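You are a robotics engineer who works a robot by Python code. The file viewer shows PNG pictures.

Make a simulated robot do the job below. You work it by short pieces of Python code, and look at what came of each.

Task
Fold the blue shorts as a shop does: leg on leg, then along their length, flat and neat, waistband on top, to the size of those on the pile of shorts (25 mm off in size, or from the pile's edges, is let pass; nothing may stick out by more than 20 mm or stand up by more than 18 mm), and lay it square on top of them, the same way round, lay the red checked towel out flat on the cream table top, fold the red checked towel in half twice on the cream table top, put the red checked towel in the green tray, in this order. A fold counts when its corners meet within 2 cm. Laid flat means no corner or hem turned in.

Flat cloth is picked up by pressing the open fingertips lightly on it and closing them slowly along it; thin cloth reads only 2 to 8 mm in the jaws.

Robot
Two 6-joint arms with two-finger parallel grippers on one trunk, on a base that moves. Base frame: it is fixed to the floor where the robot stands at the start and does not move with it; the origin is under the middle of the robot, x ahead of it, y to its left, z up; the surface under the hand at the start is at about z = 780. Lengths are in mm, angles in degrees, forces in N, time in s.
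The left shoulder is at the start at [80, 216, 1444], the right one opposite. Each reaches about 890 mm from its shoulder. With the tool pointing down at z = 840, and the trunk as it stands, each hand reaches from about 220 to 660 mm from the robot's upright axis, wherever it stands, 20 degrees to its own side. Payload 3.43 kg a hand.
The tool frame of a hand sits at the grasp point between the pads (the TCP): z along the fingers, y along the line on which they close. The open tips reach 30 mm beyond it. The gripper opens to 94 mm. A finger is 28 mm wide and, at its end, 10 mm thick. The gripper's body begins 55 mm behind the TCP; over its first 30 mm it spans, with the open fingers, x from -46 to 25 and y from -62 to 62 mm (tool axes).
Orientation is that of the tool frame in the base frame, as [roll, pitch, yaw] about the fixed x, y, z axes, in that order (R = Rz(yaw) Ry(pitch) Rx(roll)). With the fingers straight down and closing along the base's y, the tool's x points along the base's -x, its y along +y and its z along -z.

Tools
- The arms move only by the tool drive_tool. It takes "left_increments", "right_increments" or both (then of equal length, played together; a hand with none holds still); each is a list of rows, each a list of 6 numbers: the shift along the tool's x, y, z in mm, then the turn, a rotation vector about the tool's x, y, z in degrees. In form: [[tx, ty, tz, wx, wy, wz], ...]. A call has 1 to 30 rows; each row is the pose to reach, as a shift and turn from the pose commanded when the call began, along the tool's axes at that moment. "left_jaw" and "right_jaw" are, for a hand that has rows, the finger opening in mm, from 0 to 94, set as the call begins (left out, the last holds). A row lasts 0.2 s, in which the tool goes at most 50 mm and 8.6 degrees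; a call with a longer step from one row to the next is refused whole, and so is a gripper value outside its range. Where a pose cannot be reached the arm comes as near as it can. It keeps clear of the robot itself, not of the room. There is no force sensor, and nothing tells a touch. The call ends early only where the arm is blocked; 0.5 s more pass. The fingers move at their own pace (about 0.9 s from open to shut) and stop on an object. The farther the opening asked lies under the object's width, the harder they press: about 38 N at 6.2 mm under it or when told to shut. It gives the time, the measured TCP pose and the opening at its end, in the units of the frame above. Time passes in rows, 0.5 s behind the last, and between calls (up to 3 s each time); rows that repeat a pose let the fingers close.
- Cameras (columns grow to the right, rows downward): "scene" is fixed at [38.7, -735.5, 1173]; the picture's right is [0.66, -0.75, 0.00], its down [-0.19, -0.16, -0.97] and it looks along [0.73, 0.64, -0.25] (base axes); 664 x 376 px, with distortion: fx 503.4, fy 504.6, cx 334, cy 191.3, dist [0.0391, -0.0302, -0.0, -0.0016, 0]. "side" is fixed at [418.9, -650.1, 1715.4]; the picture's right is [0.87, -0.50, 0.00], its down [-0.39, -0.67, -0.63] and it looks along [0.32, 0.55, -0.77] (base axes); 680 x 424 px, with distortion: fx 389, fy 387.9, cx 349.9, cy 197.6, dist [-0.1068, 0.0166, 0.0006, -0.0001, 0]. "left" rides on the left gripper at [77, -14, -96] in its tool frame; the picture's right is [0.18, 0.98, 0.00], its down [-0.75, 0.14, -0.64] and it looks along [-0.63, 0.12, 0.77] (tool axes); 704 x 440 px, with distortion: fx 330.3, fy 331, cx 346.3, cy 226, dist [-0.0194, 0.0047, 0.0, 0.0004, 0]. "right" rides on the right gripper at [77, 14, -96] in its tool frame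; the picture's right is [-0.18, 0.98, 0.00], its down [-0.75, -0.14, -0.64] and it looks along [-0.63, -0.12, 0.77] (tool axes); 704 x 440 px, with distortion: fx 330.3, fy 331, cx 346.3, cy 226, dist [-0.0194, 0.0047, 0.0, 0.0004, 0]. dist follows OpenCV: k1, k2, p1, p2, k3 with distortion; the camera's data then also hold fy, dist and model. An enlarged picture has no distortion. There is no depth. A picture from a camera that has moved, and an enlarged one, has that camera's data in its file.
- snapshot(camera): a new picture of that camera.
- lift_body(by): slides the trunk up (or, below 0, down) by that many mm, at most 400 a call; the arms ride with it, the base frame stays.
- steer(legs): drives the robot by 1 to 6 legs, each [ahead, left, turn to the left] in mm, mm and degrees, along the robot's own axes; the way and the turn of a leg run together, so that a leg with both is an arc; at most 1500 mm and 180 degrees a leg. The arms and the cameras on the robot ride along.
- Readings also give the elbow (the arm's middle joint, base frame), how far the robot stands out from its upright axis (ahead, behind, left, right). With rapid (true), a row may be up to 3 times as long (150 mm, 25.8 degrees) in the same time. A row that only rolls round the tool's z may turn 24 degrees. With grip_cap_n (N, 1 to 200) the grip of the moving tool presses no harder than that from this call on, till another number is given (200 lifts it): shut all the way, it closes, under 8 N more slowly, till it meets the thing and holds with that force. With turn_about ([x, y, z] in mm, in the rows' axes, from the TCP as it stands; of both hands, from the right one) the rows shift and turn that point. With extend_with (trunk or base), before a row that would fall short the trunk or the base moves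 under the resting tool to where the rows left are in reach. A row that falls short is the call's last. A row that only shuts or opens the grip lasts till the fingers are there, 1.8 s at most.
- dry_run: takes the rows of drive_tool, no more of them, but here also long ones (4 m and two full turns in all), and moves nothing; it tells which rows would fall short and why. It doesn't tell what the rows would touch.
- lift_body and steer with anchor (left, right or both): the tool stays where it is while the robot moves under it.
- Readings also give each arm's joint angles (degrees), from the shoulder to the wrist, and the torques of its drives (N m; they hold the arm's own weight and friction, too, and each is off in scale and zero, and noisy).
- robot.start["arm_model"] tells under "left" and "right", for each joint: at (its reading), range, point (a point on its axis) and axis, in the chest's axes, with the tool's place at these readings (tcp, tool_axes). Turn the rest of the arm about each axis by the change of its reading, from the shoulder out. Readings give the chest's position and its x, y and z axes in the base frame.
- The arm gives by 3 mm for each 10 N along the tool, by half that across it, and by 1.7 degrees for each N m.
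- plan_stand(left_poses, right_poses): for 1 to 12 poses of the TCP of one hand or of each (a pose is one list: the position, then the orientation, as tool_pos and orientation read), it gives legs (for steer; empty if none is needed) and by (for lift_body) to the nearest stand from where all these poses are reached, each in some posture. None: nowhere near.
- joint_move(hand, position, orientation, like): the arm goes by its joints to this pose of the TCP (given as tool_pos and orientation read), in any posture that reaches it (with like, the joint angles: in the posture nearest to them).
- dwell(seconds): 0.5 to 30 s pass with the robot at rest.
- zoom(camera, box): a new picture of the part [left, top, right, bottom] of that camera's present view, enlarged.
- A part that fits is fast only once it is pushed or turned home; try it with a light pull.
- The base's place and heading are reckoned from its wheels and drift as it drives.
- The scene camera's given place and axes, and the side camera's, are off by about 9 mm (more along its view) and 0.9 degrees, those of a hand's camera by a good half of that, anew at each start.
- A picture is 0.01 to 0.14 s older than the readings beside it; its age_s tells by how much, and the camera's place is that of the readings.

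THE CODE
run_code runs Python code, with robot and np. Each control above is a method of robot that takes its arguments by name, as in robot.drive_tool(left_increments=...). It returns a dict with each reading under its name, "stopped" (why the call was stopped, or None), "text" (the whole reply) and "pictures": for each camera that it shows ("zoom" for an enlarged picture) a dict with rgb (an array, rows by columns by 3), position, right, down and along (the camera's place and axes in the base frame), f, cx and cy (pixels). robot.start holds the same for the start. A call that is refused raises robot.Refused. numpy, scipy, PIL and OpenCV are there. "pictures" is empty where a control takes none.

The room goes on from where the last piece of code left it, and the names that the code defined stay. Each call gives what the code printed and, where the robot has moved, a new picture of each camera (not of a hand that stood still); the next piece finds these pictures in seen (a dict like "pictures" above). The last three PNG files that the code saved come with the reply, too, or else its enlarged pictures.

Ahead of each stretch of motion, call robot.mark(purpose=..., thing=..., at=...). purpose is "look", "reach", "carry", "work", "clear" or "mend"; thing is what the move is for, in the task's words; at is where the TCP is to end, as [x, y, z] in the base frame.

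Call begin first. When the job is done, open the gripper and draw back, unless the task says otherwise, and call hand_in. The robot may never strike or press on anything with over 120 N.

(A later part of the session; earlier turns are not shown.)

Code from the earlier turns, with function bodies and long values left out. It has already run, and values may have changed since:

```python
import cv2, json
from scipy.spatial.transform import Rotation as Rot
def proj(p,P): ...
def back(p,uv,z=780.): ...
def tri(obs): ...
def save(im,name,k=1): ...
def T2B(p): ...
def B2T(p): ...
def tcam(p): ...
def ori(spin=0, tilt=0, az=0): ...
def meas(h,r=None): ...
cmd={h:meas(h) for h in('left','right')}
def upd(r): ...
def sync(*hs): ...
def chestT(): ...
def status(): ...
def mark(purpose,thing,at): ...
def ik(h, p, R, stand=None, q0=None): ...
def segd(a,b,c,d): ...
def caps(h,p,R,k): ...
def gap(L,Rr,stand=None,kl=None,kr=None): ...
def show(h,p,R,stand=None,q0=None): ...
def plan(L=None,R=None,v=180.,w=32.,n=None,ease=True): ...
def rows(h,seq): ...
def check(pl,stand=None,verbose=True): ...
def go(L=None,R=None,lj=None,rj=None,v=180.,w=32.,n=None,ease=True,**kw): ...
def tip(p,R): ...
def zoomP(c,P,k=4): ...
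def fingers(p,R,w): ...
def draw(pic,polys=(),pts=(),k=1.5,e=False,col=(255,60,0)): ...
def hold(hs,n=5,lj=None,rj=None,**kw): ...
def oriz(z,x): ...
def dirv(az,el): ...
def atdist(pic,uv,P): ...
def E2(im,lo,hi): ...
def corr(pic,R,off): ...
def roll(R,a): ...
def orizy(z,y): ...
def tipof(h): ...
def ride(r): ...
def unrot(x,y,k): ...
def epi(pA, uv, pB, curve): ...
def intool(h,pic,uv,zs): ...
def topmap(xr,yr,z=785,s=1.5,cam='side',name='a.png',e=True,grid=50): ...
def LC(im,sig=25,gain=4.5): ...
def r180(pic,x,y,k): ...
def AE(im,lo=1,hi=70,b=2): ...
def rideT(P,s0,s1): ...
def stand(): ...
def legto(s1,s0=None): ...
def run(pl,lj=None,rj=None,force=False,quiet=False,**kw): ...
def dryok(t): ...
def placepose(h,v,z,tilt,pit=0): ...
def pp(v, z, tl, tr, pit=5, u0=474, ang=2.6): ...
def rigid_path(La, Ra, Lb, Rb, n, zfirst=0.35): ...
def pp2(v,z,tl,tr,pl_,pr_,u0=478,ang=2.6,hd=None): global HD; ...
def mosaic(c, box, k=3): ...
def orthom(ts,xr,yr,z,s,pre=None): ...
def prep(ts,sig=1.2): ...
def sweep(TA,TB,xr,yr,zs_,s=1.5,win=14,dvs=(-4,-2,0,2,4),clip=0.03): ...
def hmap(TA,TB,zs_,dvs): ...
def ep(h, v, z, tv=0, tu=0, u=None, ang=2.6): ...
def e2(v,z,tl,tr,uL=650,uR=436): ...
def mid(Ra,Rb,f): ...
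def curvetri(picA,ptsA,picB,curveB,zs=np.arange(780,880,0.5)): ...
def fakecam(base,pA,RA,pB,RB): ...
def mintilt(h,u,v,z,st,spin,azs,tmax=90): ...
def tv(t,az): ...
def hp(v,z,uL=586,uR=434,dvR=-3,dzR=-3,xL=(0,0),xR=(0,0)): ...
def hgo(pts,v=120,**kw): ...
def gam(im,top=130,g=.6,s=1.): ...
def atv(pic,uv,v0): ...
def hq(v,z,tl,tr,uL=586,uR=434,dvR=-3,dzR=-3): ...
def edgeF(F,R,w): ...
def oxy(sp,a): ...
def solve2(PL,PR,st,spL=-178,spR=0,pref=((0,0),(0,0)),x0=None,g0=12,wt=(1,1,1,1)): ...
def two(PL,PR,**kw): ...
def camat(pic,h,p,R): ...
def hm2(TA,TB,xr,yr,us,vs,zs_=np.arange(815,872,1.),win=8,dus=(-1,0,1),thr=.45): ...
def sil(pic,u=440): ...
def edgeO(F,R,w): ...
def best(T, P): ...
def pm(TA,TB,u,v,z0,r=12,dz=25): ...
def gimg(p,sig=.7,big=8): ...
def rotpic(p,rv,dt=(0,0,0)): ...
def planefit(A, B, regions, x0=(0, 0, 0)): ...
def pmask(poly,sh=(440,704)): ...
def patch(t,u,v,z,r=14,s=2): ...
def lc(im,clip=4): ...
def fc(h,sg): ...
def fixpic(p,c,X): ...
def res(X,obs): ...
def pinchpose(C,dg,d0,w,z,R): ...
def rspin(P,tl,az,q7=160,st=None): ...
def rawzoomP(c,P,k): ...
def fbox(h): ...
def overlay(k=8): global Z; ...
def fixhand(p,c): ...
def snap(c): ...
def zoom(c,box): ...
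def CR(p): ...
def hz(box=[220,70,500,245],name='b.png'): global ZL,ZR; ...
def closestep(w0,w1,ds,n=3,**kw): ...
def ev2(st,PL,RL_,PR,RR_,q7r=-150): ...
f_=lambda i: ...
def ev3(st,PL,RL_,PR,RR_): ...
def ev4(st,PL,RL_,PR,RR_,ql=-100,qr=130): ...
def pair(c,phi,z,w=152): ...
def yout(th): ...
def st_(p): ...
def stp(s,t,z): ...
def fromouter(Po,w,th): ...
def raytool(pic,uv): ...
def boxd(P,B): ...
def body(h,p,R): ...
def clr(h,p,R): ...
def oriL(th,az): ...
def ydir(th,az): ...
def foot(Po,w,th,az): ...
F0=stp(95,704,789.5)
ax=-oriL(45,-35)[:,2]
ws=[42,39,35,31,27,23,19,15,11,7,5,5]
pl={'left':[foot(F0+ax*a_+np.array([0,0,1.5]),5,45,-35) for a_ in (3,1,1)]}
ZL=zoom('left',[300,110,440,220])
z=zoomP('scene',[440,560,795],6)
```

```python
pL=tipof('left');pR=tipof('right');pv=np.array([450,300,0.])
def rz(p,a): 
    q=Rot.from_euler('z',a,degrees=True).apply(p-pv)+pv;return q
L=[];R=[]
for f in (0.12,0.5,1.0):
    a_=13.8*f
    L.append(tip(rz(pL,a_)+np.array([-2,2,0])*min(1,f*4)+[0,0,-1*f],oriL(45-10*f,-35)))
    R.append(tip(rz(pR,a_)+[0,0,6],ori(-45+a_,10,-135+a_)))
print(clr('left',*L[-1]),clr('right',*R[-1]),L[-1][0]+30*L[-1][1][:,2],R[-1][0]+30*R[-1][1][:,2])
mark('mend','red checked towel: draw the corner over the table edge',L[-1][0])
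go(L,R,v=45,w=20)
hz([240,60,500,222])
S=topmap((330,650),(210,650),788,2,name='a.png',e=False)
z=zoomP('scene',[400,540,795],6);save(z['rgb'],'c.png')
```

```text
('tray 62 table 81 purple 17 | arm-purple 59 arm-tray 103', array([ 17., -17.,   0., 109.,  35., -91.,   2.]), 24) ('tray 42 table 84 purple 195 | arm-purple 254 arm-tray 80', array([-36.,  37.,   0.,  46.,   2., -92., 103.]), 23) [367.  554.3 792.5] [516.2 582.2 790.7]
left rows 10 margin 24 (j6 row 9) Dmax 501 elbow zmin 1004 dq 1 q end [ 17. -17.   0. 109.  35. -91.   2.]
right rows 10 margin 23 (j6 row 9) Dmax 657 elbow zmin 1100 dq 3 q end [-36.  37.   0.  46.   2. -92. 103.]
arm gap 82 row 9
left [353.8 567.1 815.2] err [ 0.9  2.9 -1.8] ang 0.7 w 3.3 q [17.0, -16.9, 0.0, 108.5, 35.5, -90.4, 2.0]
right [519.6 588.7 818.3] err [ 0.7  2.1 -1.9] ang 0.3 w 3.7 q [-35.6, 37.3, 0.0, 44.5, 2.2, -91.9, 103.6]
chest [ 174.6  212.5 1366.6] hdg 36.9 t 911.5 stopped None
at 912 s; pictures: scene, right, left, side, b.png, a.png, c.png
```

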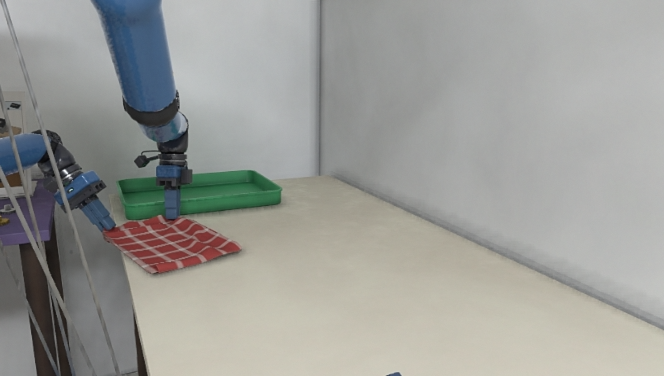

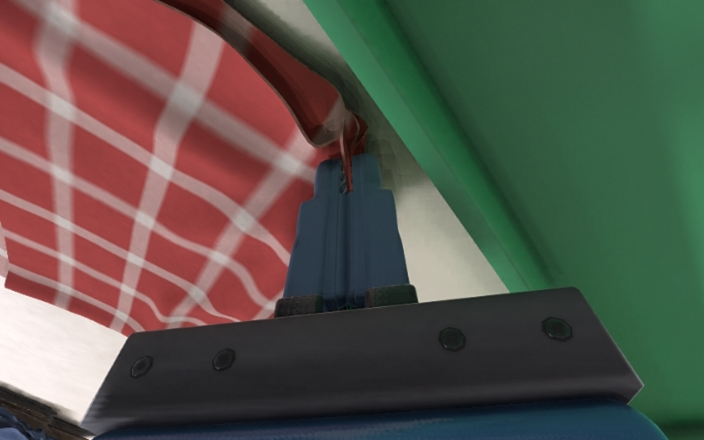

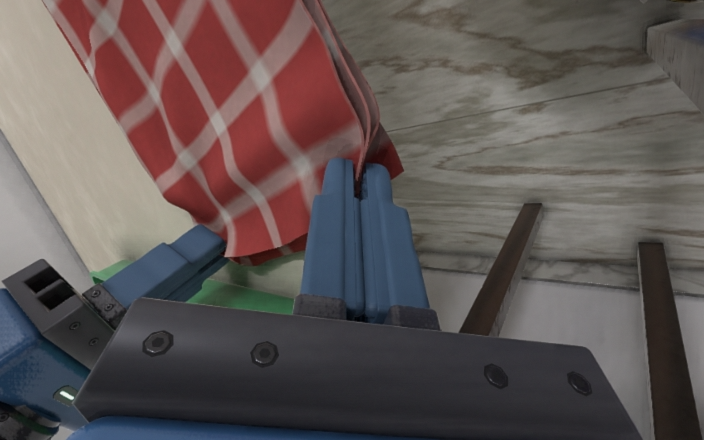

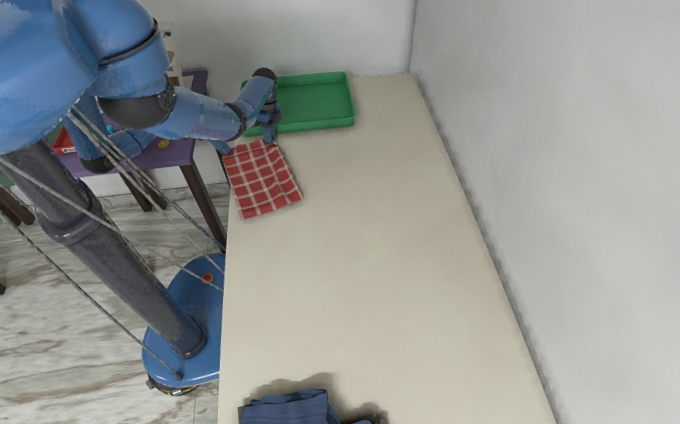

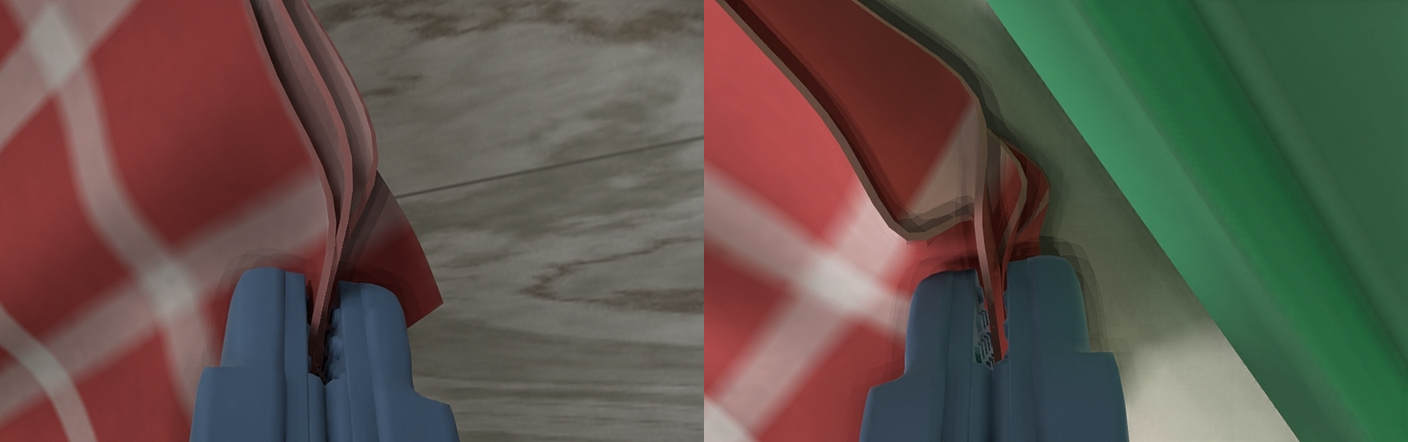

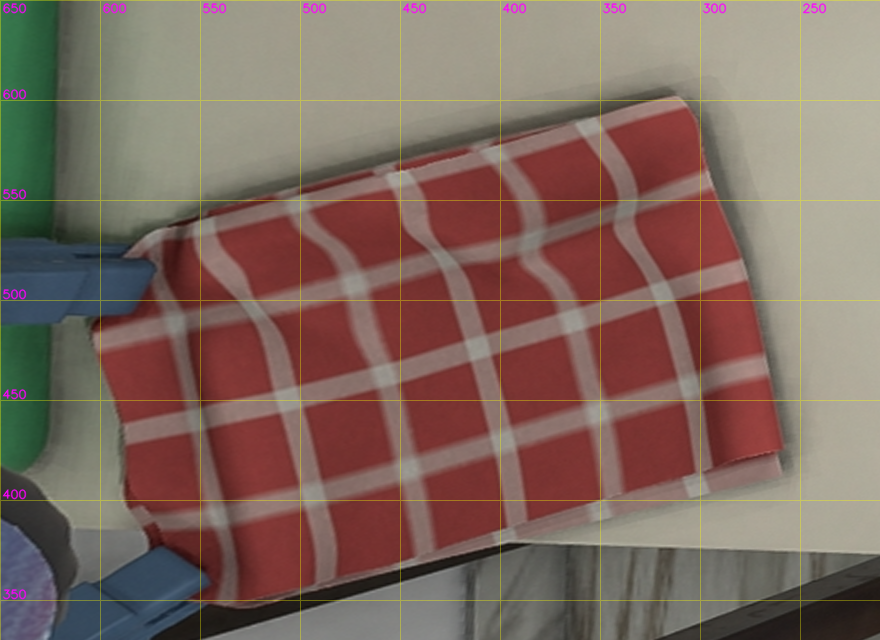

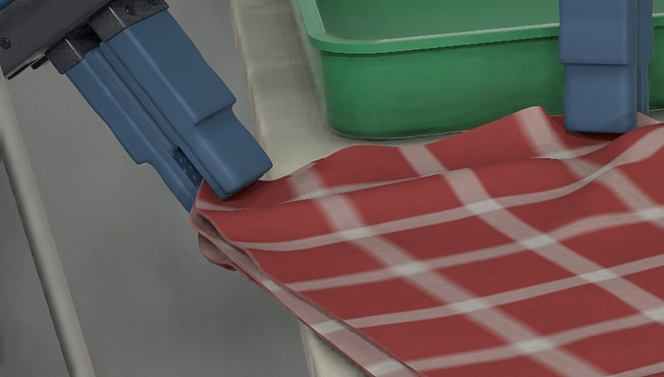

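```python
for uz in [(235,271),(207,258),(199,240)]: print(tri([(ZL,(442,302)),(z,uz)]))
print([tuple(np.round(back(ZL,(442,302),zz_)[:2]).astype(int)) for zz_ in (780,770,760,750)])
save(cv2.resize(z['rgb'][150:310,150:370],None,fx=3.2,fy=3.2,interpolation=cv2.INTER_CUBIC),'c.png')
m=meas('left');print(m[0]+30*m[1][:,2])
```

```text
(array([361.5, 560.1, 759.2]), [2.3, 2.3])
(array([353.6, 557.2, 768.2]), [0.2, 0.2])
(array([350.4, 555.5, 775.8]), [1.3, 1.3])
[(np.int64(346), np.int64(554)), (np.int64(352), np.int64(557)), (np.int64(358), np.int64(559)), (np.int64(364), np.int64(562))]
[368.2 557.2 790.8]
at 912 s; pictures: c.png
```

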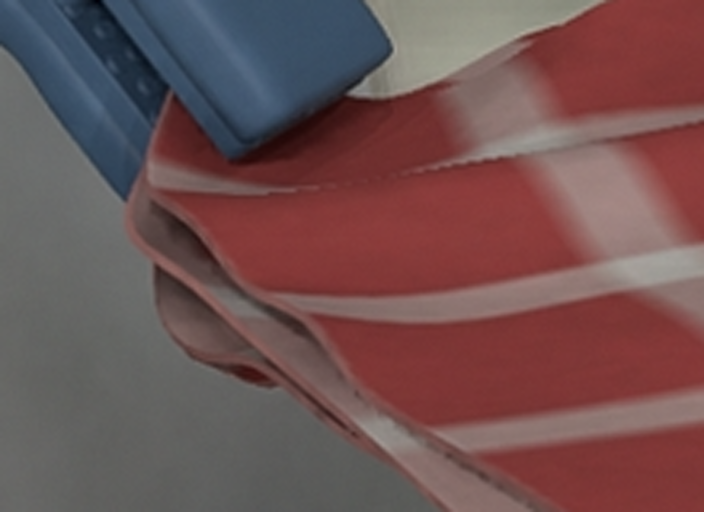

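```python
for th,az in ((35,-35),(35,-20),(35,-10),(45,-10),(45,0),(50,0)):
    print(th,az)
    for F in ([345,558,745],[374,552,740],[366,552,760],[380,550,787]):
        print('   ',F,clr('left',*foot(F,50,th,az)))
```

```text
35 -35
    [345, 558, 745] ('tray 48 table 59 purple 0 | arm-purple 26 arm-tray 88', array([ 16., -18.,   0., 104.,  35., -86.,  -1.]), 29)
    [374, 552, 740] ('tray 29 table 36 purple 18 | arm-purple 37 arm-tray 63', array([ 10., -16.,   0., 101.,  35., -82.,   4.]), 33)
    [366, 552, 760] ('tray 43 table 57 purple 21 | arm-purple 49 arm-tray 81', array([ 12., -17.,   0., 106.,  35., -85.,   5.]), 30)
    [380, 550, 787] ('tray 50 table 68 purple 47 | arm-purple 79 arm-tray 92', array([  9., -16.,   0., 110.,  35., -88.,  10.]), 27)
35 -20
    [345, 558, 745] ('tray 52 table 68 purple 0 | arm-purple 23 arm-tray 99', array([ 15., -22.,   0., 107.,  34., -75.,  12.]), 40)
    [374, 552, 740] ('tray 35 table 46 purple 13 | arm-purple 32 arm-tray 75', array([  8., -20.,   0., 105.,  33., -71.,  18.]), 42)
    [366, 552, 760] ('tray 51 table 67 purple 16 | arm-purple 45 arm-tray 92', array([ 10., -21.,   0., 109.,  33., -75.,  18.]), 38)
    [380, 550, 787] ('tray 61 table 81 purple 43 | arm-purple 75 arm-tray 102', array([  7., -21.,   0., 114.,  32., -78.,  24.]), 33)
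35 -10
    [345, 558, 745] ('tray 55 table 73 purple 0 | arm-purple 22 arm-tray 105', array([ 13., -25.,   0., 109.,  32., -68.,  22.]), 38)
    [374, 552, 740] ('tray 39 table 52 purple 13 | arm-purple 30 arm-tray 82', array([  5., -23.,   0., 106.,  30., -64.,  29.]), 41)
    [366, 552, 760] ('tray 56 table 73 purple 16 | arm-purple 43 arm-tray 99', array([  7., -24.,   0., 111.,  30., -68.,  29.]), 36)
    [380, 550, 787] ('tray 68 table 87 purple 43 | arm-purple 74 arm-tray 108', array([  4., -23.,   0., 115.,  28., -71.,  35.]), 32)
45 -10
    [345, 558, 745] ('tray 68 table 80 purple 0 | arm-purple 5 arm-tray 119', array([ 22., -27.,   0., 105.,  46., -68.,   7.]), 39)
    [374, 552, 740] ('tray 47 table 56 purple 0 | arm-purple 5 arm-tray 94', array([ 14., -25.,   0., 103.,  45., -61.,  13.]), 41)
    [366, 552, 760] ('tray 65 table 76 purple 1 | arm-purple 22 arm-tray 109', array([ 16., -26.,   0., 108.,  44., -65.,  14.]), 39)
    [380, 550, 787] ('tray 73 table 85 purple 25 | arm-purple 51 arm-tray 113', array([ 12., -26.,   0., 113.,  41., -66.,  21.]), 34)
45 0
    [345, 558, 745] ('tray 74 table 86 purple 0 | arm-purple 5 arm-tray 126', array([ 18., -30.,   0., 107.,  44., -57.,  17.]), 36)
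    [374, 552, 740] ('tray 53 table 62 purple 0 | arm-purple 4 arm-tray 102', array([  9., -28.,   0., 105.,  41., -51.,  25.]), 38)
    [366, 552, 760] ('tray 71 table 82 purple 4 | arm-purple 21 arm-tray 116', array([ 11., -29.,   0., 110.,  40., -54.,  26.]), 37)
    [380, 550, 787] ('tray 80 table 91 purple 27 | arm-purple 51 arm-tray 120', array([  7., -29.,   0., 115.,  36., -56.,  33.]), 32)
50 0
    [345, 558, 745] ('tray 82 table 90 purple 0 | arm-purple -4 arm-tray 134', array([ 23., -30.,   0., 105.,  52., -57.,   7.]), 36)
    [374, 552, 740] ('tray 59 table 65 purple 0 | arm-purple -8 arm-tray 109', array([ 13., -28.,   0., 103.,  50., -50.,  15.]), 38)
    [366, 552, 760] ('tray 77 table 84 purple 0 | arm-purple 11 arm-tray 122', array([ 15., -30.,   0., 108.,  49., -53.,  16.]), 36)
    [380, 550, 787] ('tray 84 table 91 purple 17 | arm-purple 39 arm-tray 124', array([ 11., -30.,   0., 113.,  45., -53.,  24.]), 34)
at 912 s; pictures: none, as the robot has not moved
```

```python
F1=np.array([338,566,783.])
print(clr('left',*foot(F1,44,25,-30)),clr('left',*foot([343,562,752],44,22,-30)))
L=[foot([354,563,790],26,32,-34),foot([343,567,789],42,28,-32),foot(F1,44,25,-30)]
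mark('mend','red checked towel: take all four plies at the table edge',L[-1][0])
pl=plan(L,None,v=40,w=20)
run(pl,lj=44,grip_cap_n=20)
ZL=zoom('left',[260,100,470,245]);save(np.clip(ZL['rgb'].astype(float)*1.3,0,255).astype(np.uint8),'b.png')
z=zoomP('scene',[380,540,785],6);save(cv2.resize(z['rgb'][90:290,170:450],None,fx=2.5,fy=2.5,interpolation=cv2.INTER_CUBIC),'c.png')
S=zoomP('side',[380,540,785],6);save(cv2.resize(S['rgb'][130:290,220:470],None,fx=2.8,fy=2.8,interpolation=cv2.INTER_CUBIC),'a.png')
```

```text
('tray 70 table 95 purple 23 | arm-purple 74 arm-tray 112', array([ 10., -19.,   0., 115.,  24., -90.,  14.]), 25) ('tray 45 table 65 purple 13 | arm-purple 53 arm-tray 85', array([  6., -18.,   0., 109.,  21., -84.,  16.]), 31)
left rows 4 margin 24 (j6 row 0) Dmax 447 elbow zmin 1010 dq 4 q end [ 10. -19.   0. 115.  24. -90.  14.]
arm gap 82 row 0
left [346.3 563.8 816.5] err [ 2.   1.4 -3. ] ang 0.2 w 43.8 q [10.4, -18.7, 0.0, 113.6, 24.5, -89.3, 13.6]
right [519.8 588.7 818.2] err [ 1.  2. -2.] ang 0.4 w 3.7 q [-35.6, 37.3, 0.0, 44.6, 2.2, -91.9, 103.6]
chest [ 174.5  212.5 1366.6] hdg 36.9 t 913.0 stopped None
at 913 s; pictures: scene, left, side, b.png, c.png, a.png
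```

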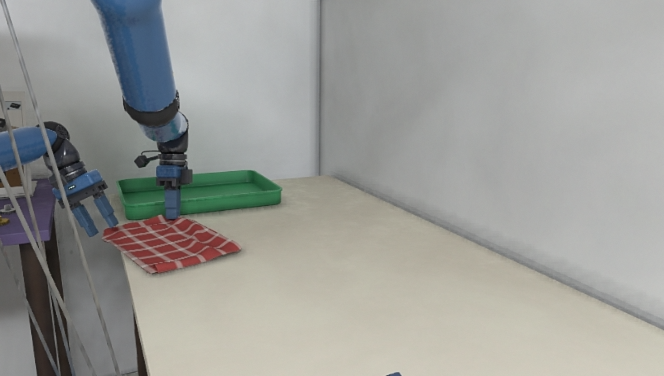

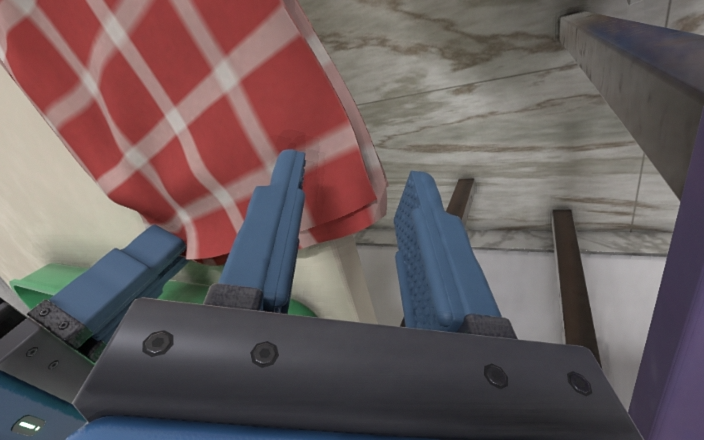

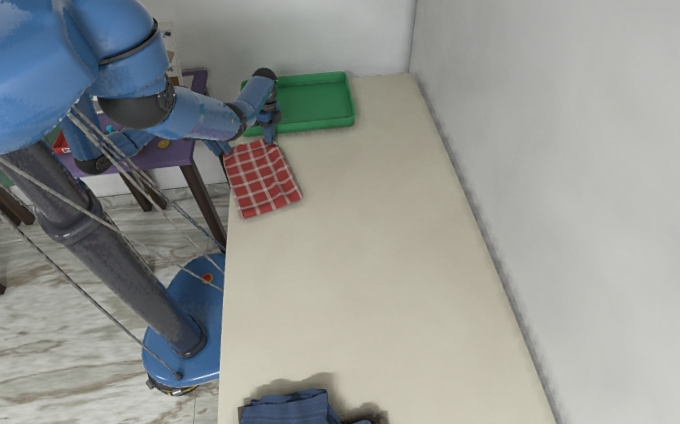

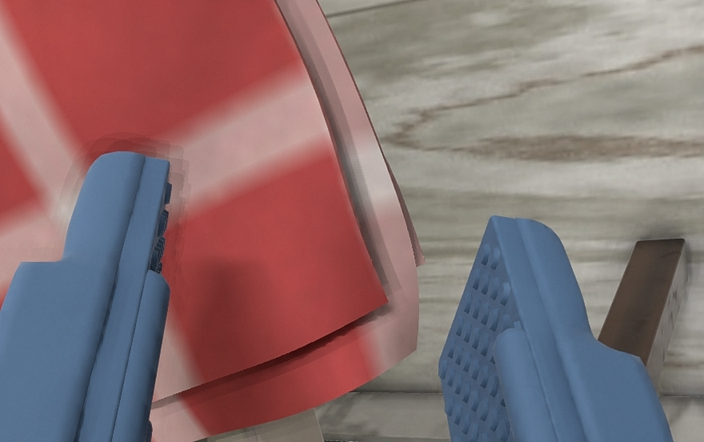

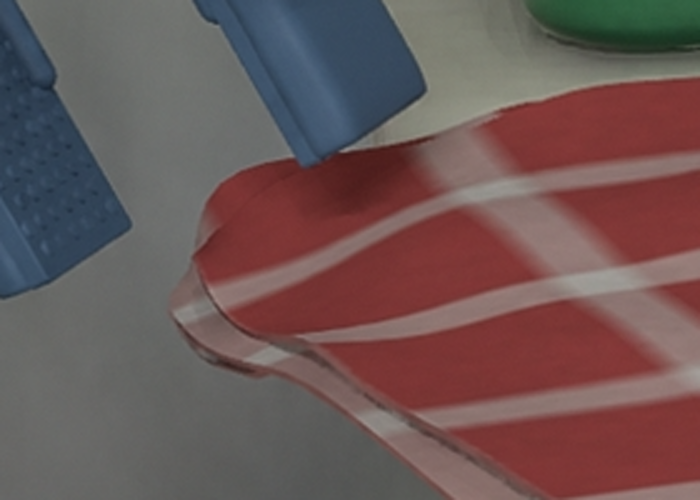

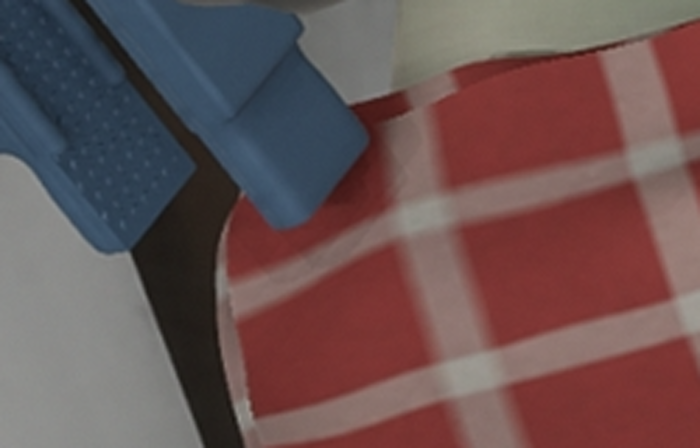

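```python
def zs(p): return (170+p[0]/2.5,90+p[1]/2.5)
print('B',tri([(ZL,(388,300)),(z,zs((193,260)))]))
print('stripe',tri([(ZL,(372,165)),(z,zs((178,320)))]))
for n,uv in (('A',(417,350)),('C',(424,262))):
    print(n,[(tuple(np.round(back(ZL,uv,zz_)[:2]).astype(int)),tuple(np.round((proj(z,back(ZL,uv,zz_))-[170,90])*2.5).astype(int))) for zz_ in (785,778,771,764,757)])
m=meas('left');print(m[0]+30*m[1][:,2]+22*ydir(25,-30))
```

```text
B (array([351.5, 567.3, 780. ]), [0.5, 0.5])
stripe (array([348.3, 546.1, 777.8]), [1.4, 1.4])
A [((np.int64(347), np.int64(574)), (np.int64(159), np.int64(219))), ((np.int64(350), np.int64(578)), (np.int64(185), np.int64(251))), ((np.int64(354), np.int64(581)), (np.int64(211), np.int64(283))), ((np.int64(357), np.int64(585)), (np.int64(236), np.int64(314))), ((np.int64(361), np.int64(589)), (np.int64(262), np.int64(346)))]
C [((np.int64(342), np.int64(560)), (np.int64(133), np.int64(250))), ((np.int64(346), np.int64(563)), (np.int64(159), np.int64(284))), ((np.int64(349), np.int64(566)), (np.int64(183), np.int64(318))), ((np.int64(352), np.int64(568)), (np.int64(208), np.int64(351))), ((np.int64(355), np.int64(571)), (np.int64(233), np.int64(385)))]
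[340.  567.3 780. ]
at 913 s; pictures: none, as the robot has not moved
```

```python
sd=snap('side');sc=snap('scene');a=snap('left')
Z=zoom('scene',[0,160,100,260]);save(Z['rgb'],'c.png');save(np.clip(a['rgb'].astype(float)*1.6,0,255).astype(np.uint8),'b.png')
print([np.round(back(sd,uv,815)) for uv in [(193.5,158),(196.5,138),(206,71)]])
PURP=(np.array([-400,520,700.]),np.array([252,1000,817.]))
def body(h,p,R):
    g=np.array([[x,y,z_] for x in np.linspace(-46,25,8) for y in np.linspace(-62,62,13) for z_ in np.arange(-55,-116,-5.)],float)
    cam=np.array([[x,(-14 if h=='left' else 14)+y,z_] for x in (60,85,110) for y in (-24,0,24) for z_ in (-80,-105,-130)],float)
    return p+np.vstack([g,cam])@R.T
for th,az in ((45,-42),(42,-45),(45,-50)):
    av=np.array([np.cos(np.radians(az)),np.sin(np.radians(az)),0]);lv=np.array([-av[1],av[0],0])
    T={'A':[353,580,773],'B':[351.5,567,780],'C':[348,565,773],'D':[353,558,768]}
    lat=np.mean([np.dot(p,lv) for p in (T['A'],T['D'])])-1
    Fd=av*(np.dot(T['D'],av)+15)+lv*lat+[0,0,744];ax=-oriL(th,az)[:,2]
    print(th,az,np.round(Fd),{k:round(float(np.dot(np.array(p)-Fd,-ydir(th,az))),1) for k,p in T.items()})
    for b_ in (50,35,20,10,0): print('  ',b_,clr('left',*foot(Fd+ax*b_,72,th,az)))
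```

```text
[array([258., 520., 815.]), array([260., 621., 815.]), array([ 260., 1051.,  815.])]
45 -42 [369. 553. 744.] {'A': -0.5, 'B': 9.8, 'C': 4.0, 'D': 6.4}
   50 ('tray 69 table 78 purple 15 | arm-purple 55 arm-tray 109', array([  25.,  -13.,    0.,  104.,   44., -100.,   -9.]), 15)
   35 ('tray 57 table 65 purple 15 | arm-purple 47 arm-tray 97', array([ 22., -13.,   0., 102.,  44., -97.,  -9.]), 18)
   20 ('tray 44 table 53 purple 15 | arm-purple 40 arm-tray 84', array([ 20., -13.,   0., 100.,  44., -94.,  -9.]), 21)
   10 ('tray 37 table 44 purple 15 | arm-purple 36 arm-tray 76', array([ 19., -13.,   0.,  99.,  45., -92.,  -9.]), 23)
   0 ('tray 31 table 35 purple 15 | arm-purple 33 arm-tray 68', array([ 17., -13.,   0.,  97.,  45., -90.,  -8.]), 25)
42 -45 [368. 552. 744.] {'A': -3.3, 'B': 7.4, 'C': 2.0, 'D': 4.9}
   50 ('tray 65 table 75 purple 23 | arm-purple 64 arm-tray 105', array([  22.,  -13.,    0.,  105.,   41., -101.,   -9.]), 14)
   35 ('tray 53 table 62 purple 23 | arm-purple 56 arm-tray 93', array([ 20., -13.,   0., 103.,  41., -98.,  -9.]), 17)
   20 ('tray 40 table 50 purple 23 | arm-purple 49 arm-tray 80', array([ 18., -13.,   0., 101.,  41., -95.,  -8.]), 20)
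   10 ('tray 34 table 41 purple 23 | arm-purple 45 arm-tray 72', array([ 16., -13.,   0., 100.,  42., -93.,  -8.]), 22)
   0 ('tray 29 table 33 purple 23 | arm-purple 41 arm-tray 64', array([ 15., -13.,   0.,  98.,  42., -91.,  -8.]), 24)
45 -50 [367. 550. 744.] {'A': -2.0, 'B': 9.3, 'C': 3.8, 'D': 6.4}
   50 ('tray 61 table 66 purple 22 | arm-purple 58 arm-tray 101', array([  23.,  -10.,    0.,  101.,   43., -105.,  -14.]), 10)
   35 ('tray 49 table 54 purple 22 | arm-purple 50 arm-tray 89', array([  21.,  -10.,    0.,   99.,   43., -102.,  -14.]), 13)
   20 ('tray 38 table 43 purple 22 | arm-purple 44 arm-tray 77', array([ 19., -11.,   0.,  98.,  43., -99., -14.]), 16)
   10 ('tray 32 table 35 purple 22 | arm-purple 40 arm-tray 69', array([ 18., -11.,   0.,  96.,  44., -97., -14.]), 18)
   0 ('tray 28 table 28 purple 22 | arm-purple 37 arm-tray 61', array([ 16., -11.,   0.,  95.,  44., -95., -13.]), 20)
at 913 s; pictures: c.png, b.png
```

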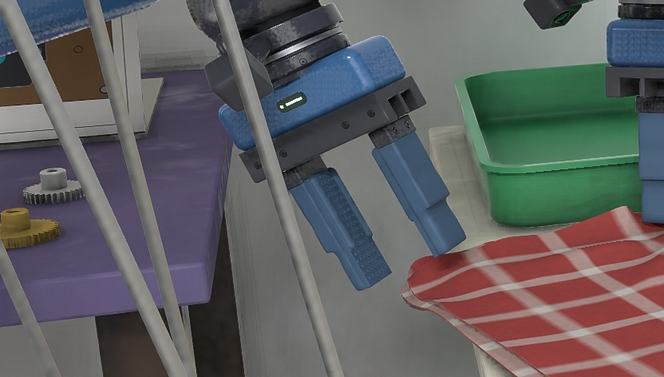

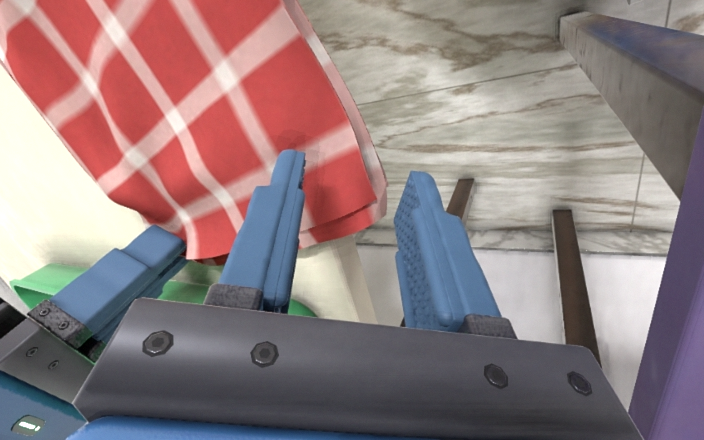

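```python
for zz_ in (805,815,825):
    print(zz_,'scene top edge',[np.round(back(Z,uv,zz_)[:2]) for uv in [(206,280),(217,220),(228,150)]],'hand top',[np.round(back(a,uv,zz_)[:2]) for uv in [(700,283),(668,436)]],'side',[np.round(back(sd,uv,zz_)[:2]) for uv in [(192.3,157),(195.5,138)]])
for zz_ in (780,790,800): print(zz_,'hand bottom',[np.round(back(a,uv,zz_)[:2]) for uv in [(700,125),(634,405)]],'scene bottom',np.round(back(Z,(210,303),zz_)[:2]))
Pc=np.array([[252,v,815.] for v in (525,600,700,800)]);print(np.round(proj(Z,Pc)))
```

```text
805 scene top edge [array([245., 539.]), array([251., 666.]), array([258., 850.])] hand top [array([246., 591.]), array([245., 667.])] side [array([250., 537.]), array([252., 633.])]
815 scene top edge [array([246., 507.]), array([252., 630.]), array([259., 809.])] hand top [array([250., 583.]), array([249., 652.])] side [array([254., 526.]), array([256., 621.])]
825 scene top edge [array([247., 474.]), array([253., 593.]), array([259., 768.])] hand top [array([254., 575.]), array([253., 636.])] side [array([258., 515.]), array([260., 609.])]
780 hand bottom [array([244., 552.]), array([249., 686.])] scene bottom [244. 574.]
790 hand bottom [array([247., 549.]), array([252., 673.])] scene bottom [245. 542.]
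800 hand bottom [array([251., 545.]), array([255., 659.])] scene bottom [247. 511.]
[[218. 269.]
 [218. 233.]
 [218. 191.]
 [218. 154.]]
at 913 s; pictures: none, as the robot has not moved
```

```python
th,az=43,-46
av=np.array([np.cos(np.radians(az)),np.sin(np.radians(az)),0]);lv=np.array([-av[1],av[0],0])
lat=np.mean([np.dot(p,lv) for p in (T['A'],T['D'])])-1
Fd=av*(np.dot(T['D'],av)+15)+lv*lat+[0,0,744]+ydir(th,az)*4;ax=-oriL(th,az)[:,2]
print(Fd,{k:round(float(np.dot(np.array(p)-Fd,-ydir(th,az))),1) for k,p in T.items()},'inner',Fd-ydir(th,az)*78)
co=-np.array([1.5,2,-2.5])
L=[foot(Fd+ax*46+co,78,38,-41),foot(Fd+ax*30+co,78,th,az),foot(Fd+co,78,th,az)]
pl=plan(L,None,v=45,w=22)
print([clr('left',*p)[0][:28] for p in pl['left'][::2]])
run(pl,lj=78)
ZL=zoom('left',[240,100,520,290]);save(np.clip(ZL['rgb'].astype(float)*1.3,0,255).astype(np.uint8),'b.png')
z=zoomP('scene',[380,540,785],6);save(cv2.resize(z['rgb'][110:330,150:450],None,fx=2.3,fy=2.3,interpolation=cv2.INTER_CUBIC),'c.png')
```

```text
[366.2 553.9 741.3] {'A': 1.2, 'B': 12.1, 'C': 6.6, 'D': 9.4} inner [405.8 512.9 794.5]
['tray 71 table 95 purple 28 |', 'tray 69 table 88 purple 26 |', 'tray 60 table 72 purple 24 |', 'tray 44 table 52 purple 21 |', 'tray 33 table 38 purple 21 |']
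left rows 10 margin 17 (j6 row 5) Dmax 503 elbow zmin 1005 dq 5 q end [ 16. -13.   0.  98.  42. -92.  -9.]
arm gap 81 row 3
left [372.1 546.8 790.7] err [ 1.8  0.7 -1.6] ang 0.3 w 77.8 q [15.8, -12.5, 0.0, 97.2, 42.7, -92.0, -9.9]
right [519.8 588.7 818.2] err [ 1.  2. -2.] ang 0.4 w 3.7 q [-35.6, 37.3, 0.0, 44.6, 2.2, -91.8, 103.6]
chest [ 174.5  212.5 1366.6] hdg 36.9 t 915.5 stopped None
at 916 s; pictures: scene, left, side, b.png, c.png
```

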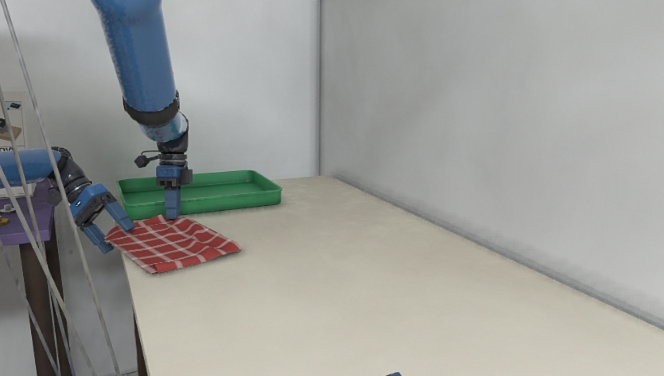

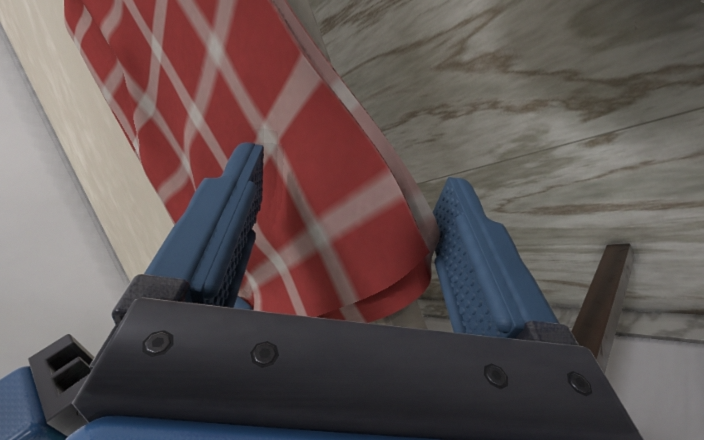

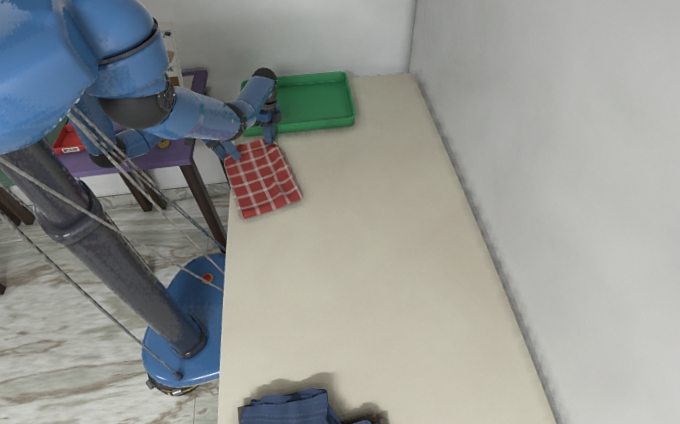

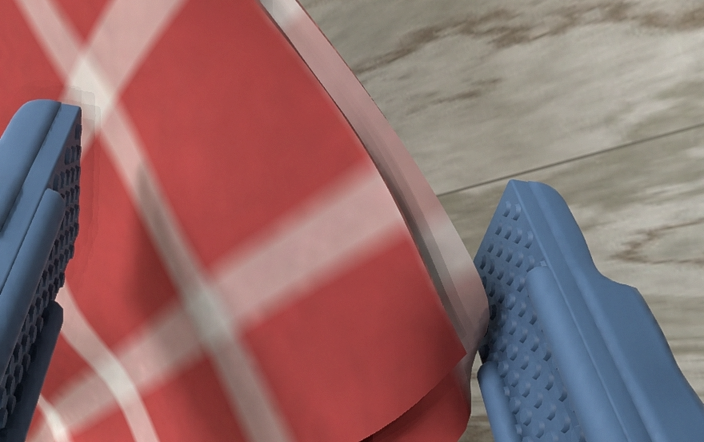

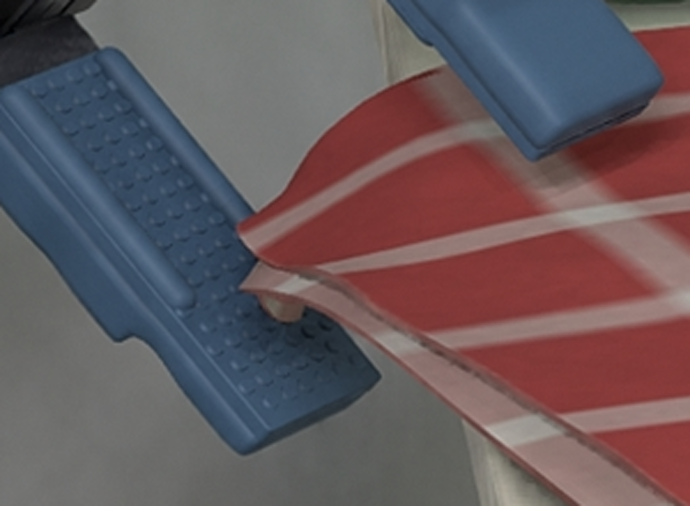

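```python
ZL=zoom('left',[380,190,500,310]);save(np.clip(ZL['rgb'].astype(float)*1.6,0,255).astype(np.uint8),'b.png')
save(np.clip(cv2.resize(z['rgb'][195:285,235:335],None,fx=6,fy=6,interpolation=cv2.INTER_CUBIC).astype(float)*1.6,0,255).astype(np.uint8),'c.png')
S=zoomP('side',[380,540,785],6);save(np.clip(cv2.resize(S['rgb'][150:280,240:420],None,fx=3.6,fy=3.6,interpolation=cv2.INTER_CUBIC).astype(float)*1.4,0,255).astype(np.uint8),'a.png')
```

```text
at 916 s; pictures: b.png, c.png, a.png
```

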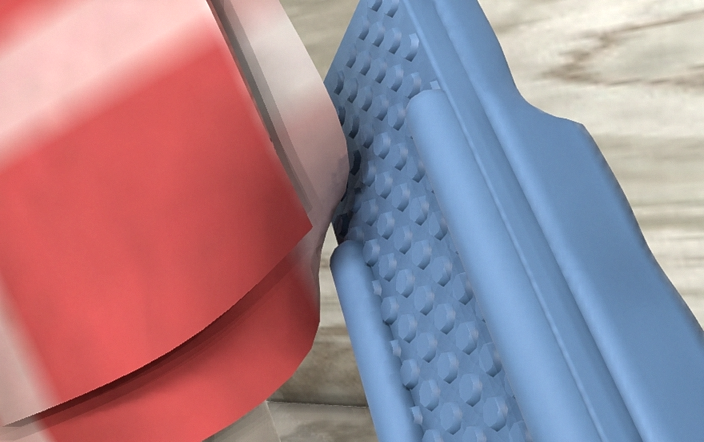

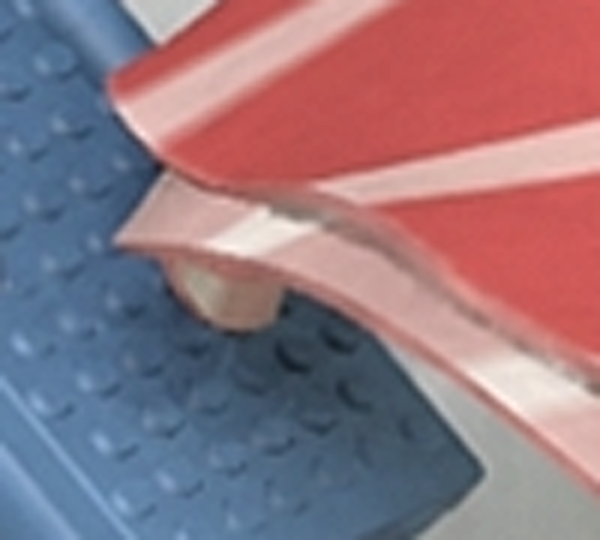

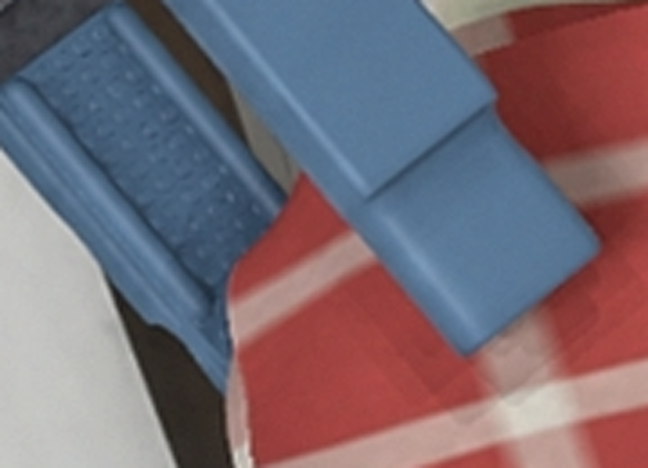

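```python
th2,az2=41,-50
F2=Fd+ax*14+ydir(th,az)*9
L=[foot(Fd+ax*12+ydir(th,az)*1+co,78,42,-48),foot(F2+co,84,th2,az2)]
print([clr('left',*p)[0][:28] for p in L],clr('left',*foot(F2-ax*16+co,90,th2,az2)))
go(L,None,lj=86,v=30,quiet=True);status()
ZL=zoom('left',[340,160,520,320]);save(np.clip(ZL['rgb'].astype(float)*1.5,0,255).astype(np.uint8),'b.png')
z=zoomP('scene',[380,540,785],6);save(np.clip(cv2.resize(z['rgb'][150:300,190:360],None,fx=4,fy=4,interpolation=cv2.INTER_CUBIC).astype(float)*1.5,0,255).astype(np.uint8),'c.png')
```

```text
['tray 36 table 42 purple 24 |', 'tray 35 table 42 purple 23 |'] ('tray 28 table 29 purple 25 | arm-purple 43 arm-tray 60', array([ 14., -12.,   0.,  97.,  40., -94., -11.]), 21)
left [362.8 556.2 796.6] err [ 1.6  1.9 -1.5] ang 0.5 w 85.5 q [16.9, -11.2, 0.0, 98.0, 40.1, -96.8, -12.5]
right [519.9 588.7 818.2] err [ 1.   2.1 -2. ] ang 0.4 w 3.7 q [-35.6, 37.3, 0.0, 44.6, 2.2, -91.9, 103.6]
chest [ 174.6  212.6 1366.6] hdg 36.9 t 917.1 stopped None
at 917 s; pictures: scene, left, side, b.png, c.png
```

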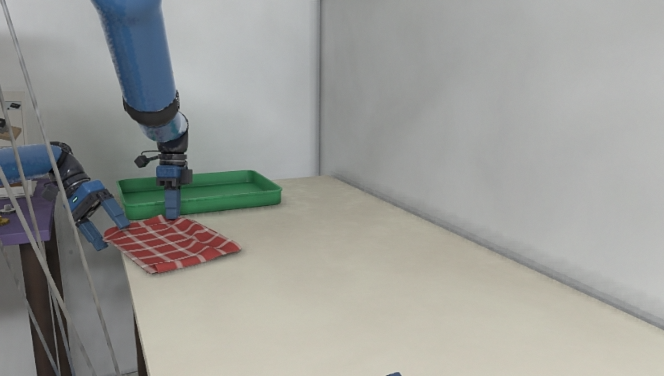

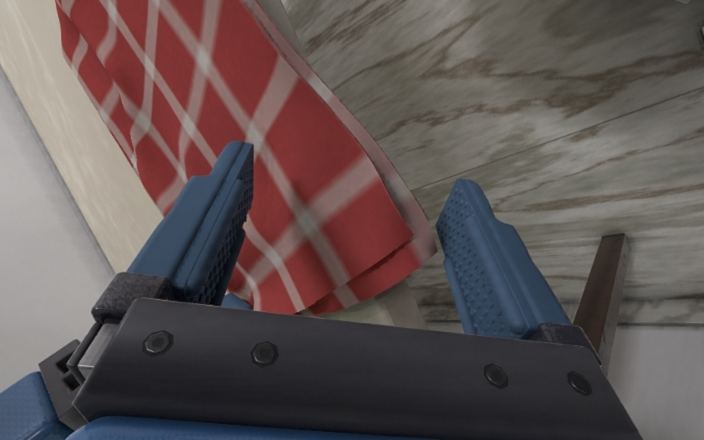

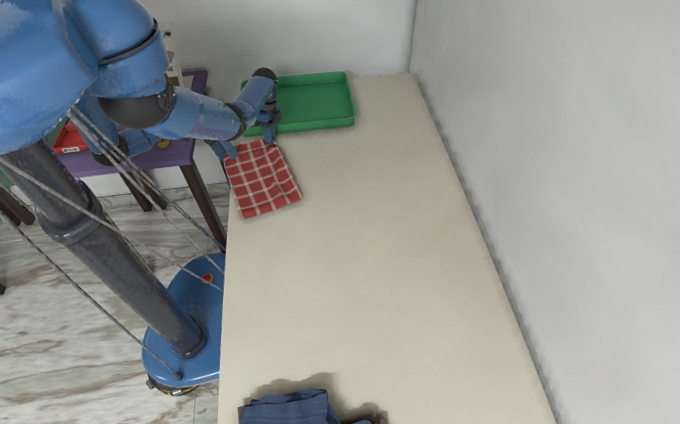

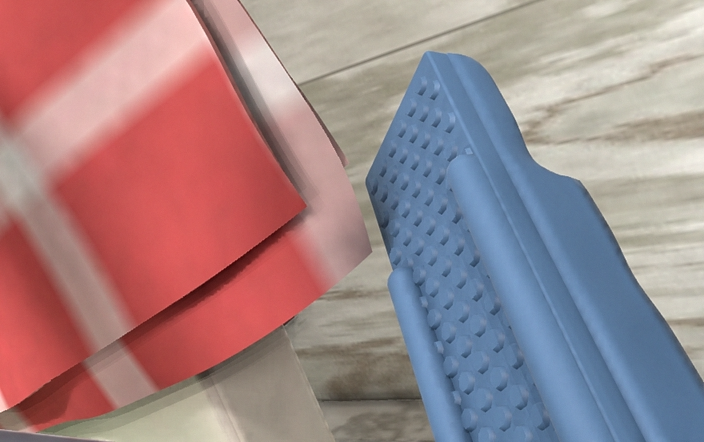

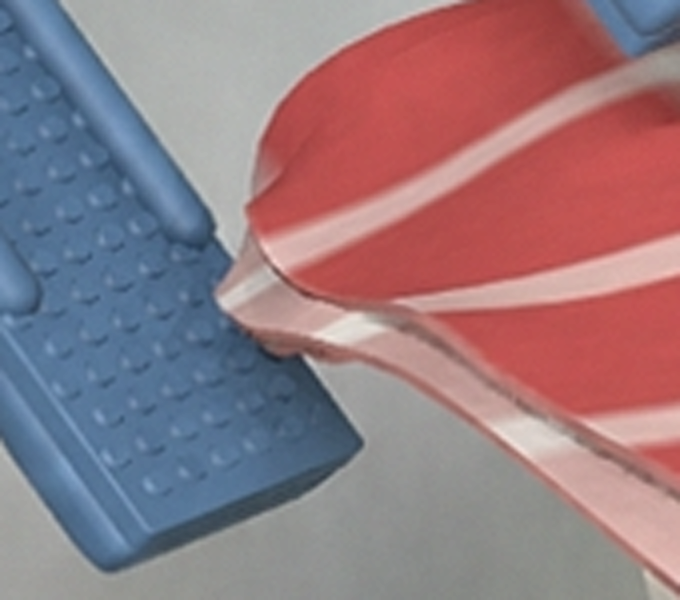

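```python
m=meas('left')
def zs(p): return (190+p[0]/4,150+p[1]/4)
def tl(P): 
    q=m[1].T@(P-m[0]);return 'x %.0f gap %.0f depth %.0f'%(q[0],85.5/2-q[1],30-q[2])
PB,e=tri([(ZL,(305,206)),(z,zs((247,208)))]);print('B',np.round(PB),e,tl(PB))
for n,uv in (('A',(372,250)),('C',(345,165))):
    for zz_ in (780,774,768,762,756):
        P_=back(ZL,uv,zz_);print(n,np.round(P_),np.round((proj(z,P_)-[190,150])*4),tl(P_))
print('D',tl(np.array(T['D'],float)),'foot',m[0]+m[1]@[0,42.7,30])
```

```text
B [352. 567. 776.] [0.1, 0.1] x 1 gap 18 depth 25
A [343. 575. 780.] [128. 163.] x 4 gap 11 depth 35
A [347. 577. 774.] [182. 208.] x -1 gap 8 depth 30
A [351. 579. 768.] [236. 253.] x -6 gap 5 depth 25
A [356. 581. 762.] [288. 298.] x -11 gap 2 depth 19
A [360. 583. 756.] [341. 342.] x -15 gap -1 depth 14
C [341. 562. 780.] [116. 203.] x 13 gap 17 depth 30
C [345. 564. 774.] [169. 251.] x 9 gap 15 depth 24
C [349. 565. 768.] [223. 299.] x 5 gap 12 depth 19
C [354. 566. 762.] [276. 346.] x 0 gap 10 depth 13
C [358. 568. 756.] [328. 393.] x -4 gap 7 depth 7
D x 6 gap 18 depth 14 foot [354.8 565.4 745.9]
at 917 s; pictures: none, as the robot has not moved
```

```python
th,az=41,-50;ax=-oriL(th,az)[:,2];off=ydir(th,az)
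Fn=np.array([354.8,565.4,745.9]);co=-np.array([1.6,1.9,-1.5])
P1=Fn-ax*20+off*2.5;P2=np.array([367,550,749.]);P3=np.array([365,552,771.])
L=[foot(Fn+off*2.5-ax*3+co,93,th,az),foot(P1+co,93,th,az)]
print([clr('left',*p)[0][:28] for p in L],P1-off*93)
pl=plan(L,None,v=35)
cm=cmd['left'];cmd['left']=pl['left'][-1];pl2=plan([foot(P2+co,93,th,az),foot(P3+co,93,th,az)],None,v=35);cmd['left']=cm
run({'left':pl['left']+pl2['left']},lj=93)
ZL=zoom('left',[340,160,520,320]);save(np.clip(ZL['rgb'].astype(float)*1.5,0,255).astype(np.uint8),'b.png')
z=zoomP('scene',[380,540,785],6);save(np.clip(cv2.resize(z['rgb'][120:270,190:360],None,fx=4,fy=4,interpolation=cv2.INTER_CUBIC).astype(float)*1.5,0,255).astype(np.uint8),'c.png')
```

```text
['tray 34 table 40 purple 24 |', 'tray 29 table 26 purple 21 |'] [407.1 503.  790.2]
left rows 12 margin 17 (j6 row 11) Dmax 509 elbow zmin 1004 dq 1 q end [ 13. -13.   0. 105.  41. -98.  -6.]
arm gap 72 row 8
left [374.7 539.9 825.4] err [ 1.4  1.6 -0.2] ang 0.5 w 93.0 q [12.8, -12.5, 0.0, 104.2, 41.0, -97.8, -6.2]
right [519.9 588.7 818.2] err [ 1.   2.1 -2. ] ang 0.4 w 3.7 q [-35.6, 37.3, 0.0, 44.6, 2.2, -91.8, 103.6]
chest [ 174.5  212.7 1366.6] hdg 36.9 t 919.9 stopped None
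at 920 s; pictures: scene, left, side, b.png, c.png
```

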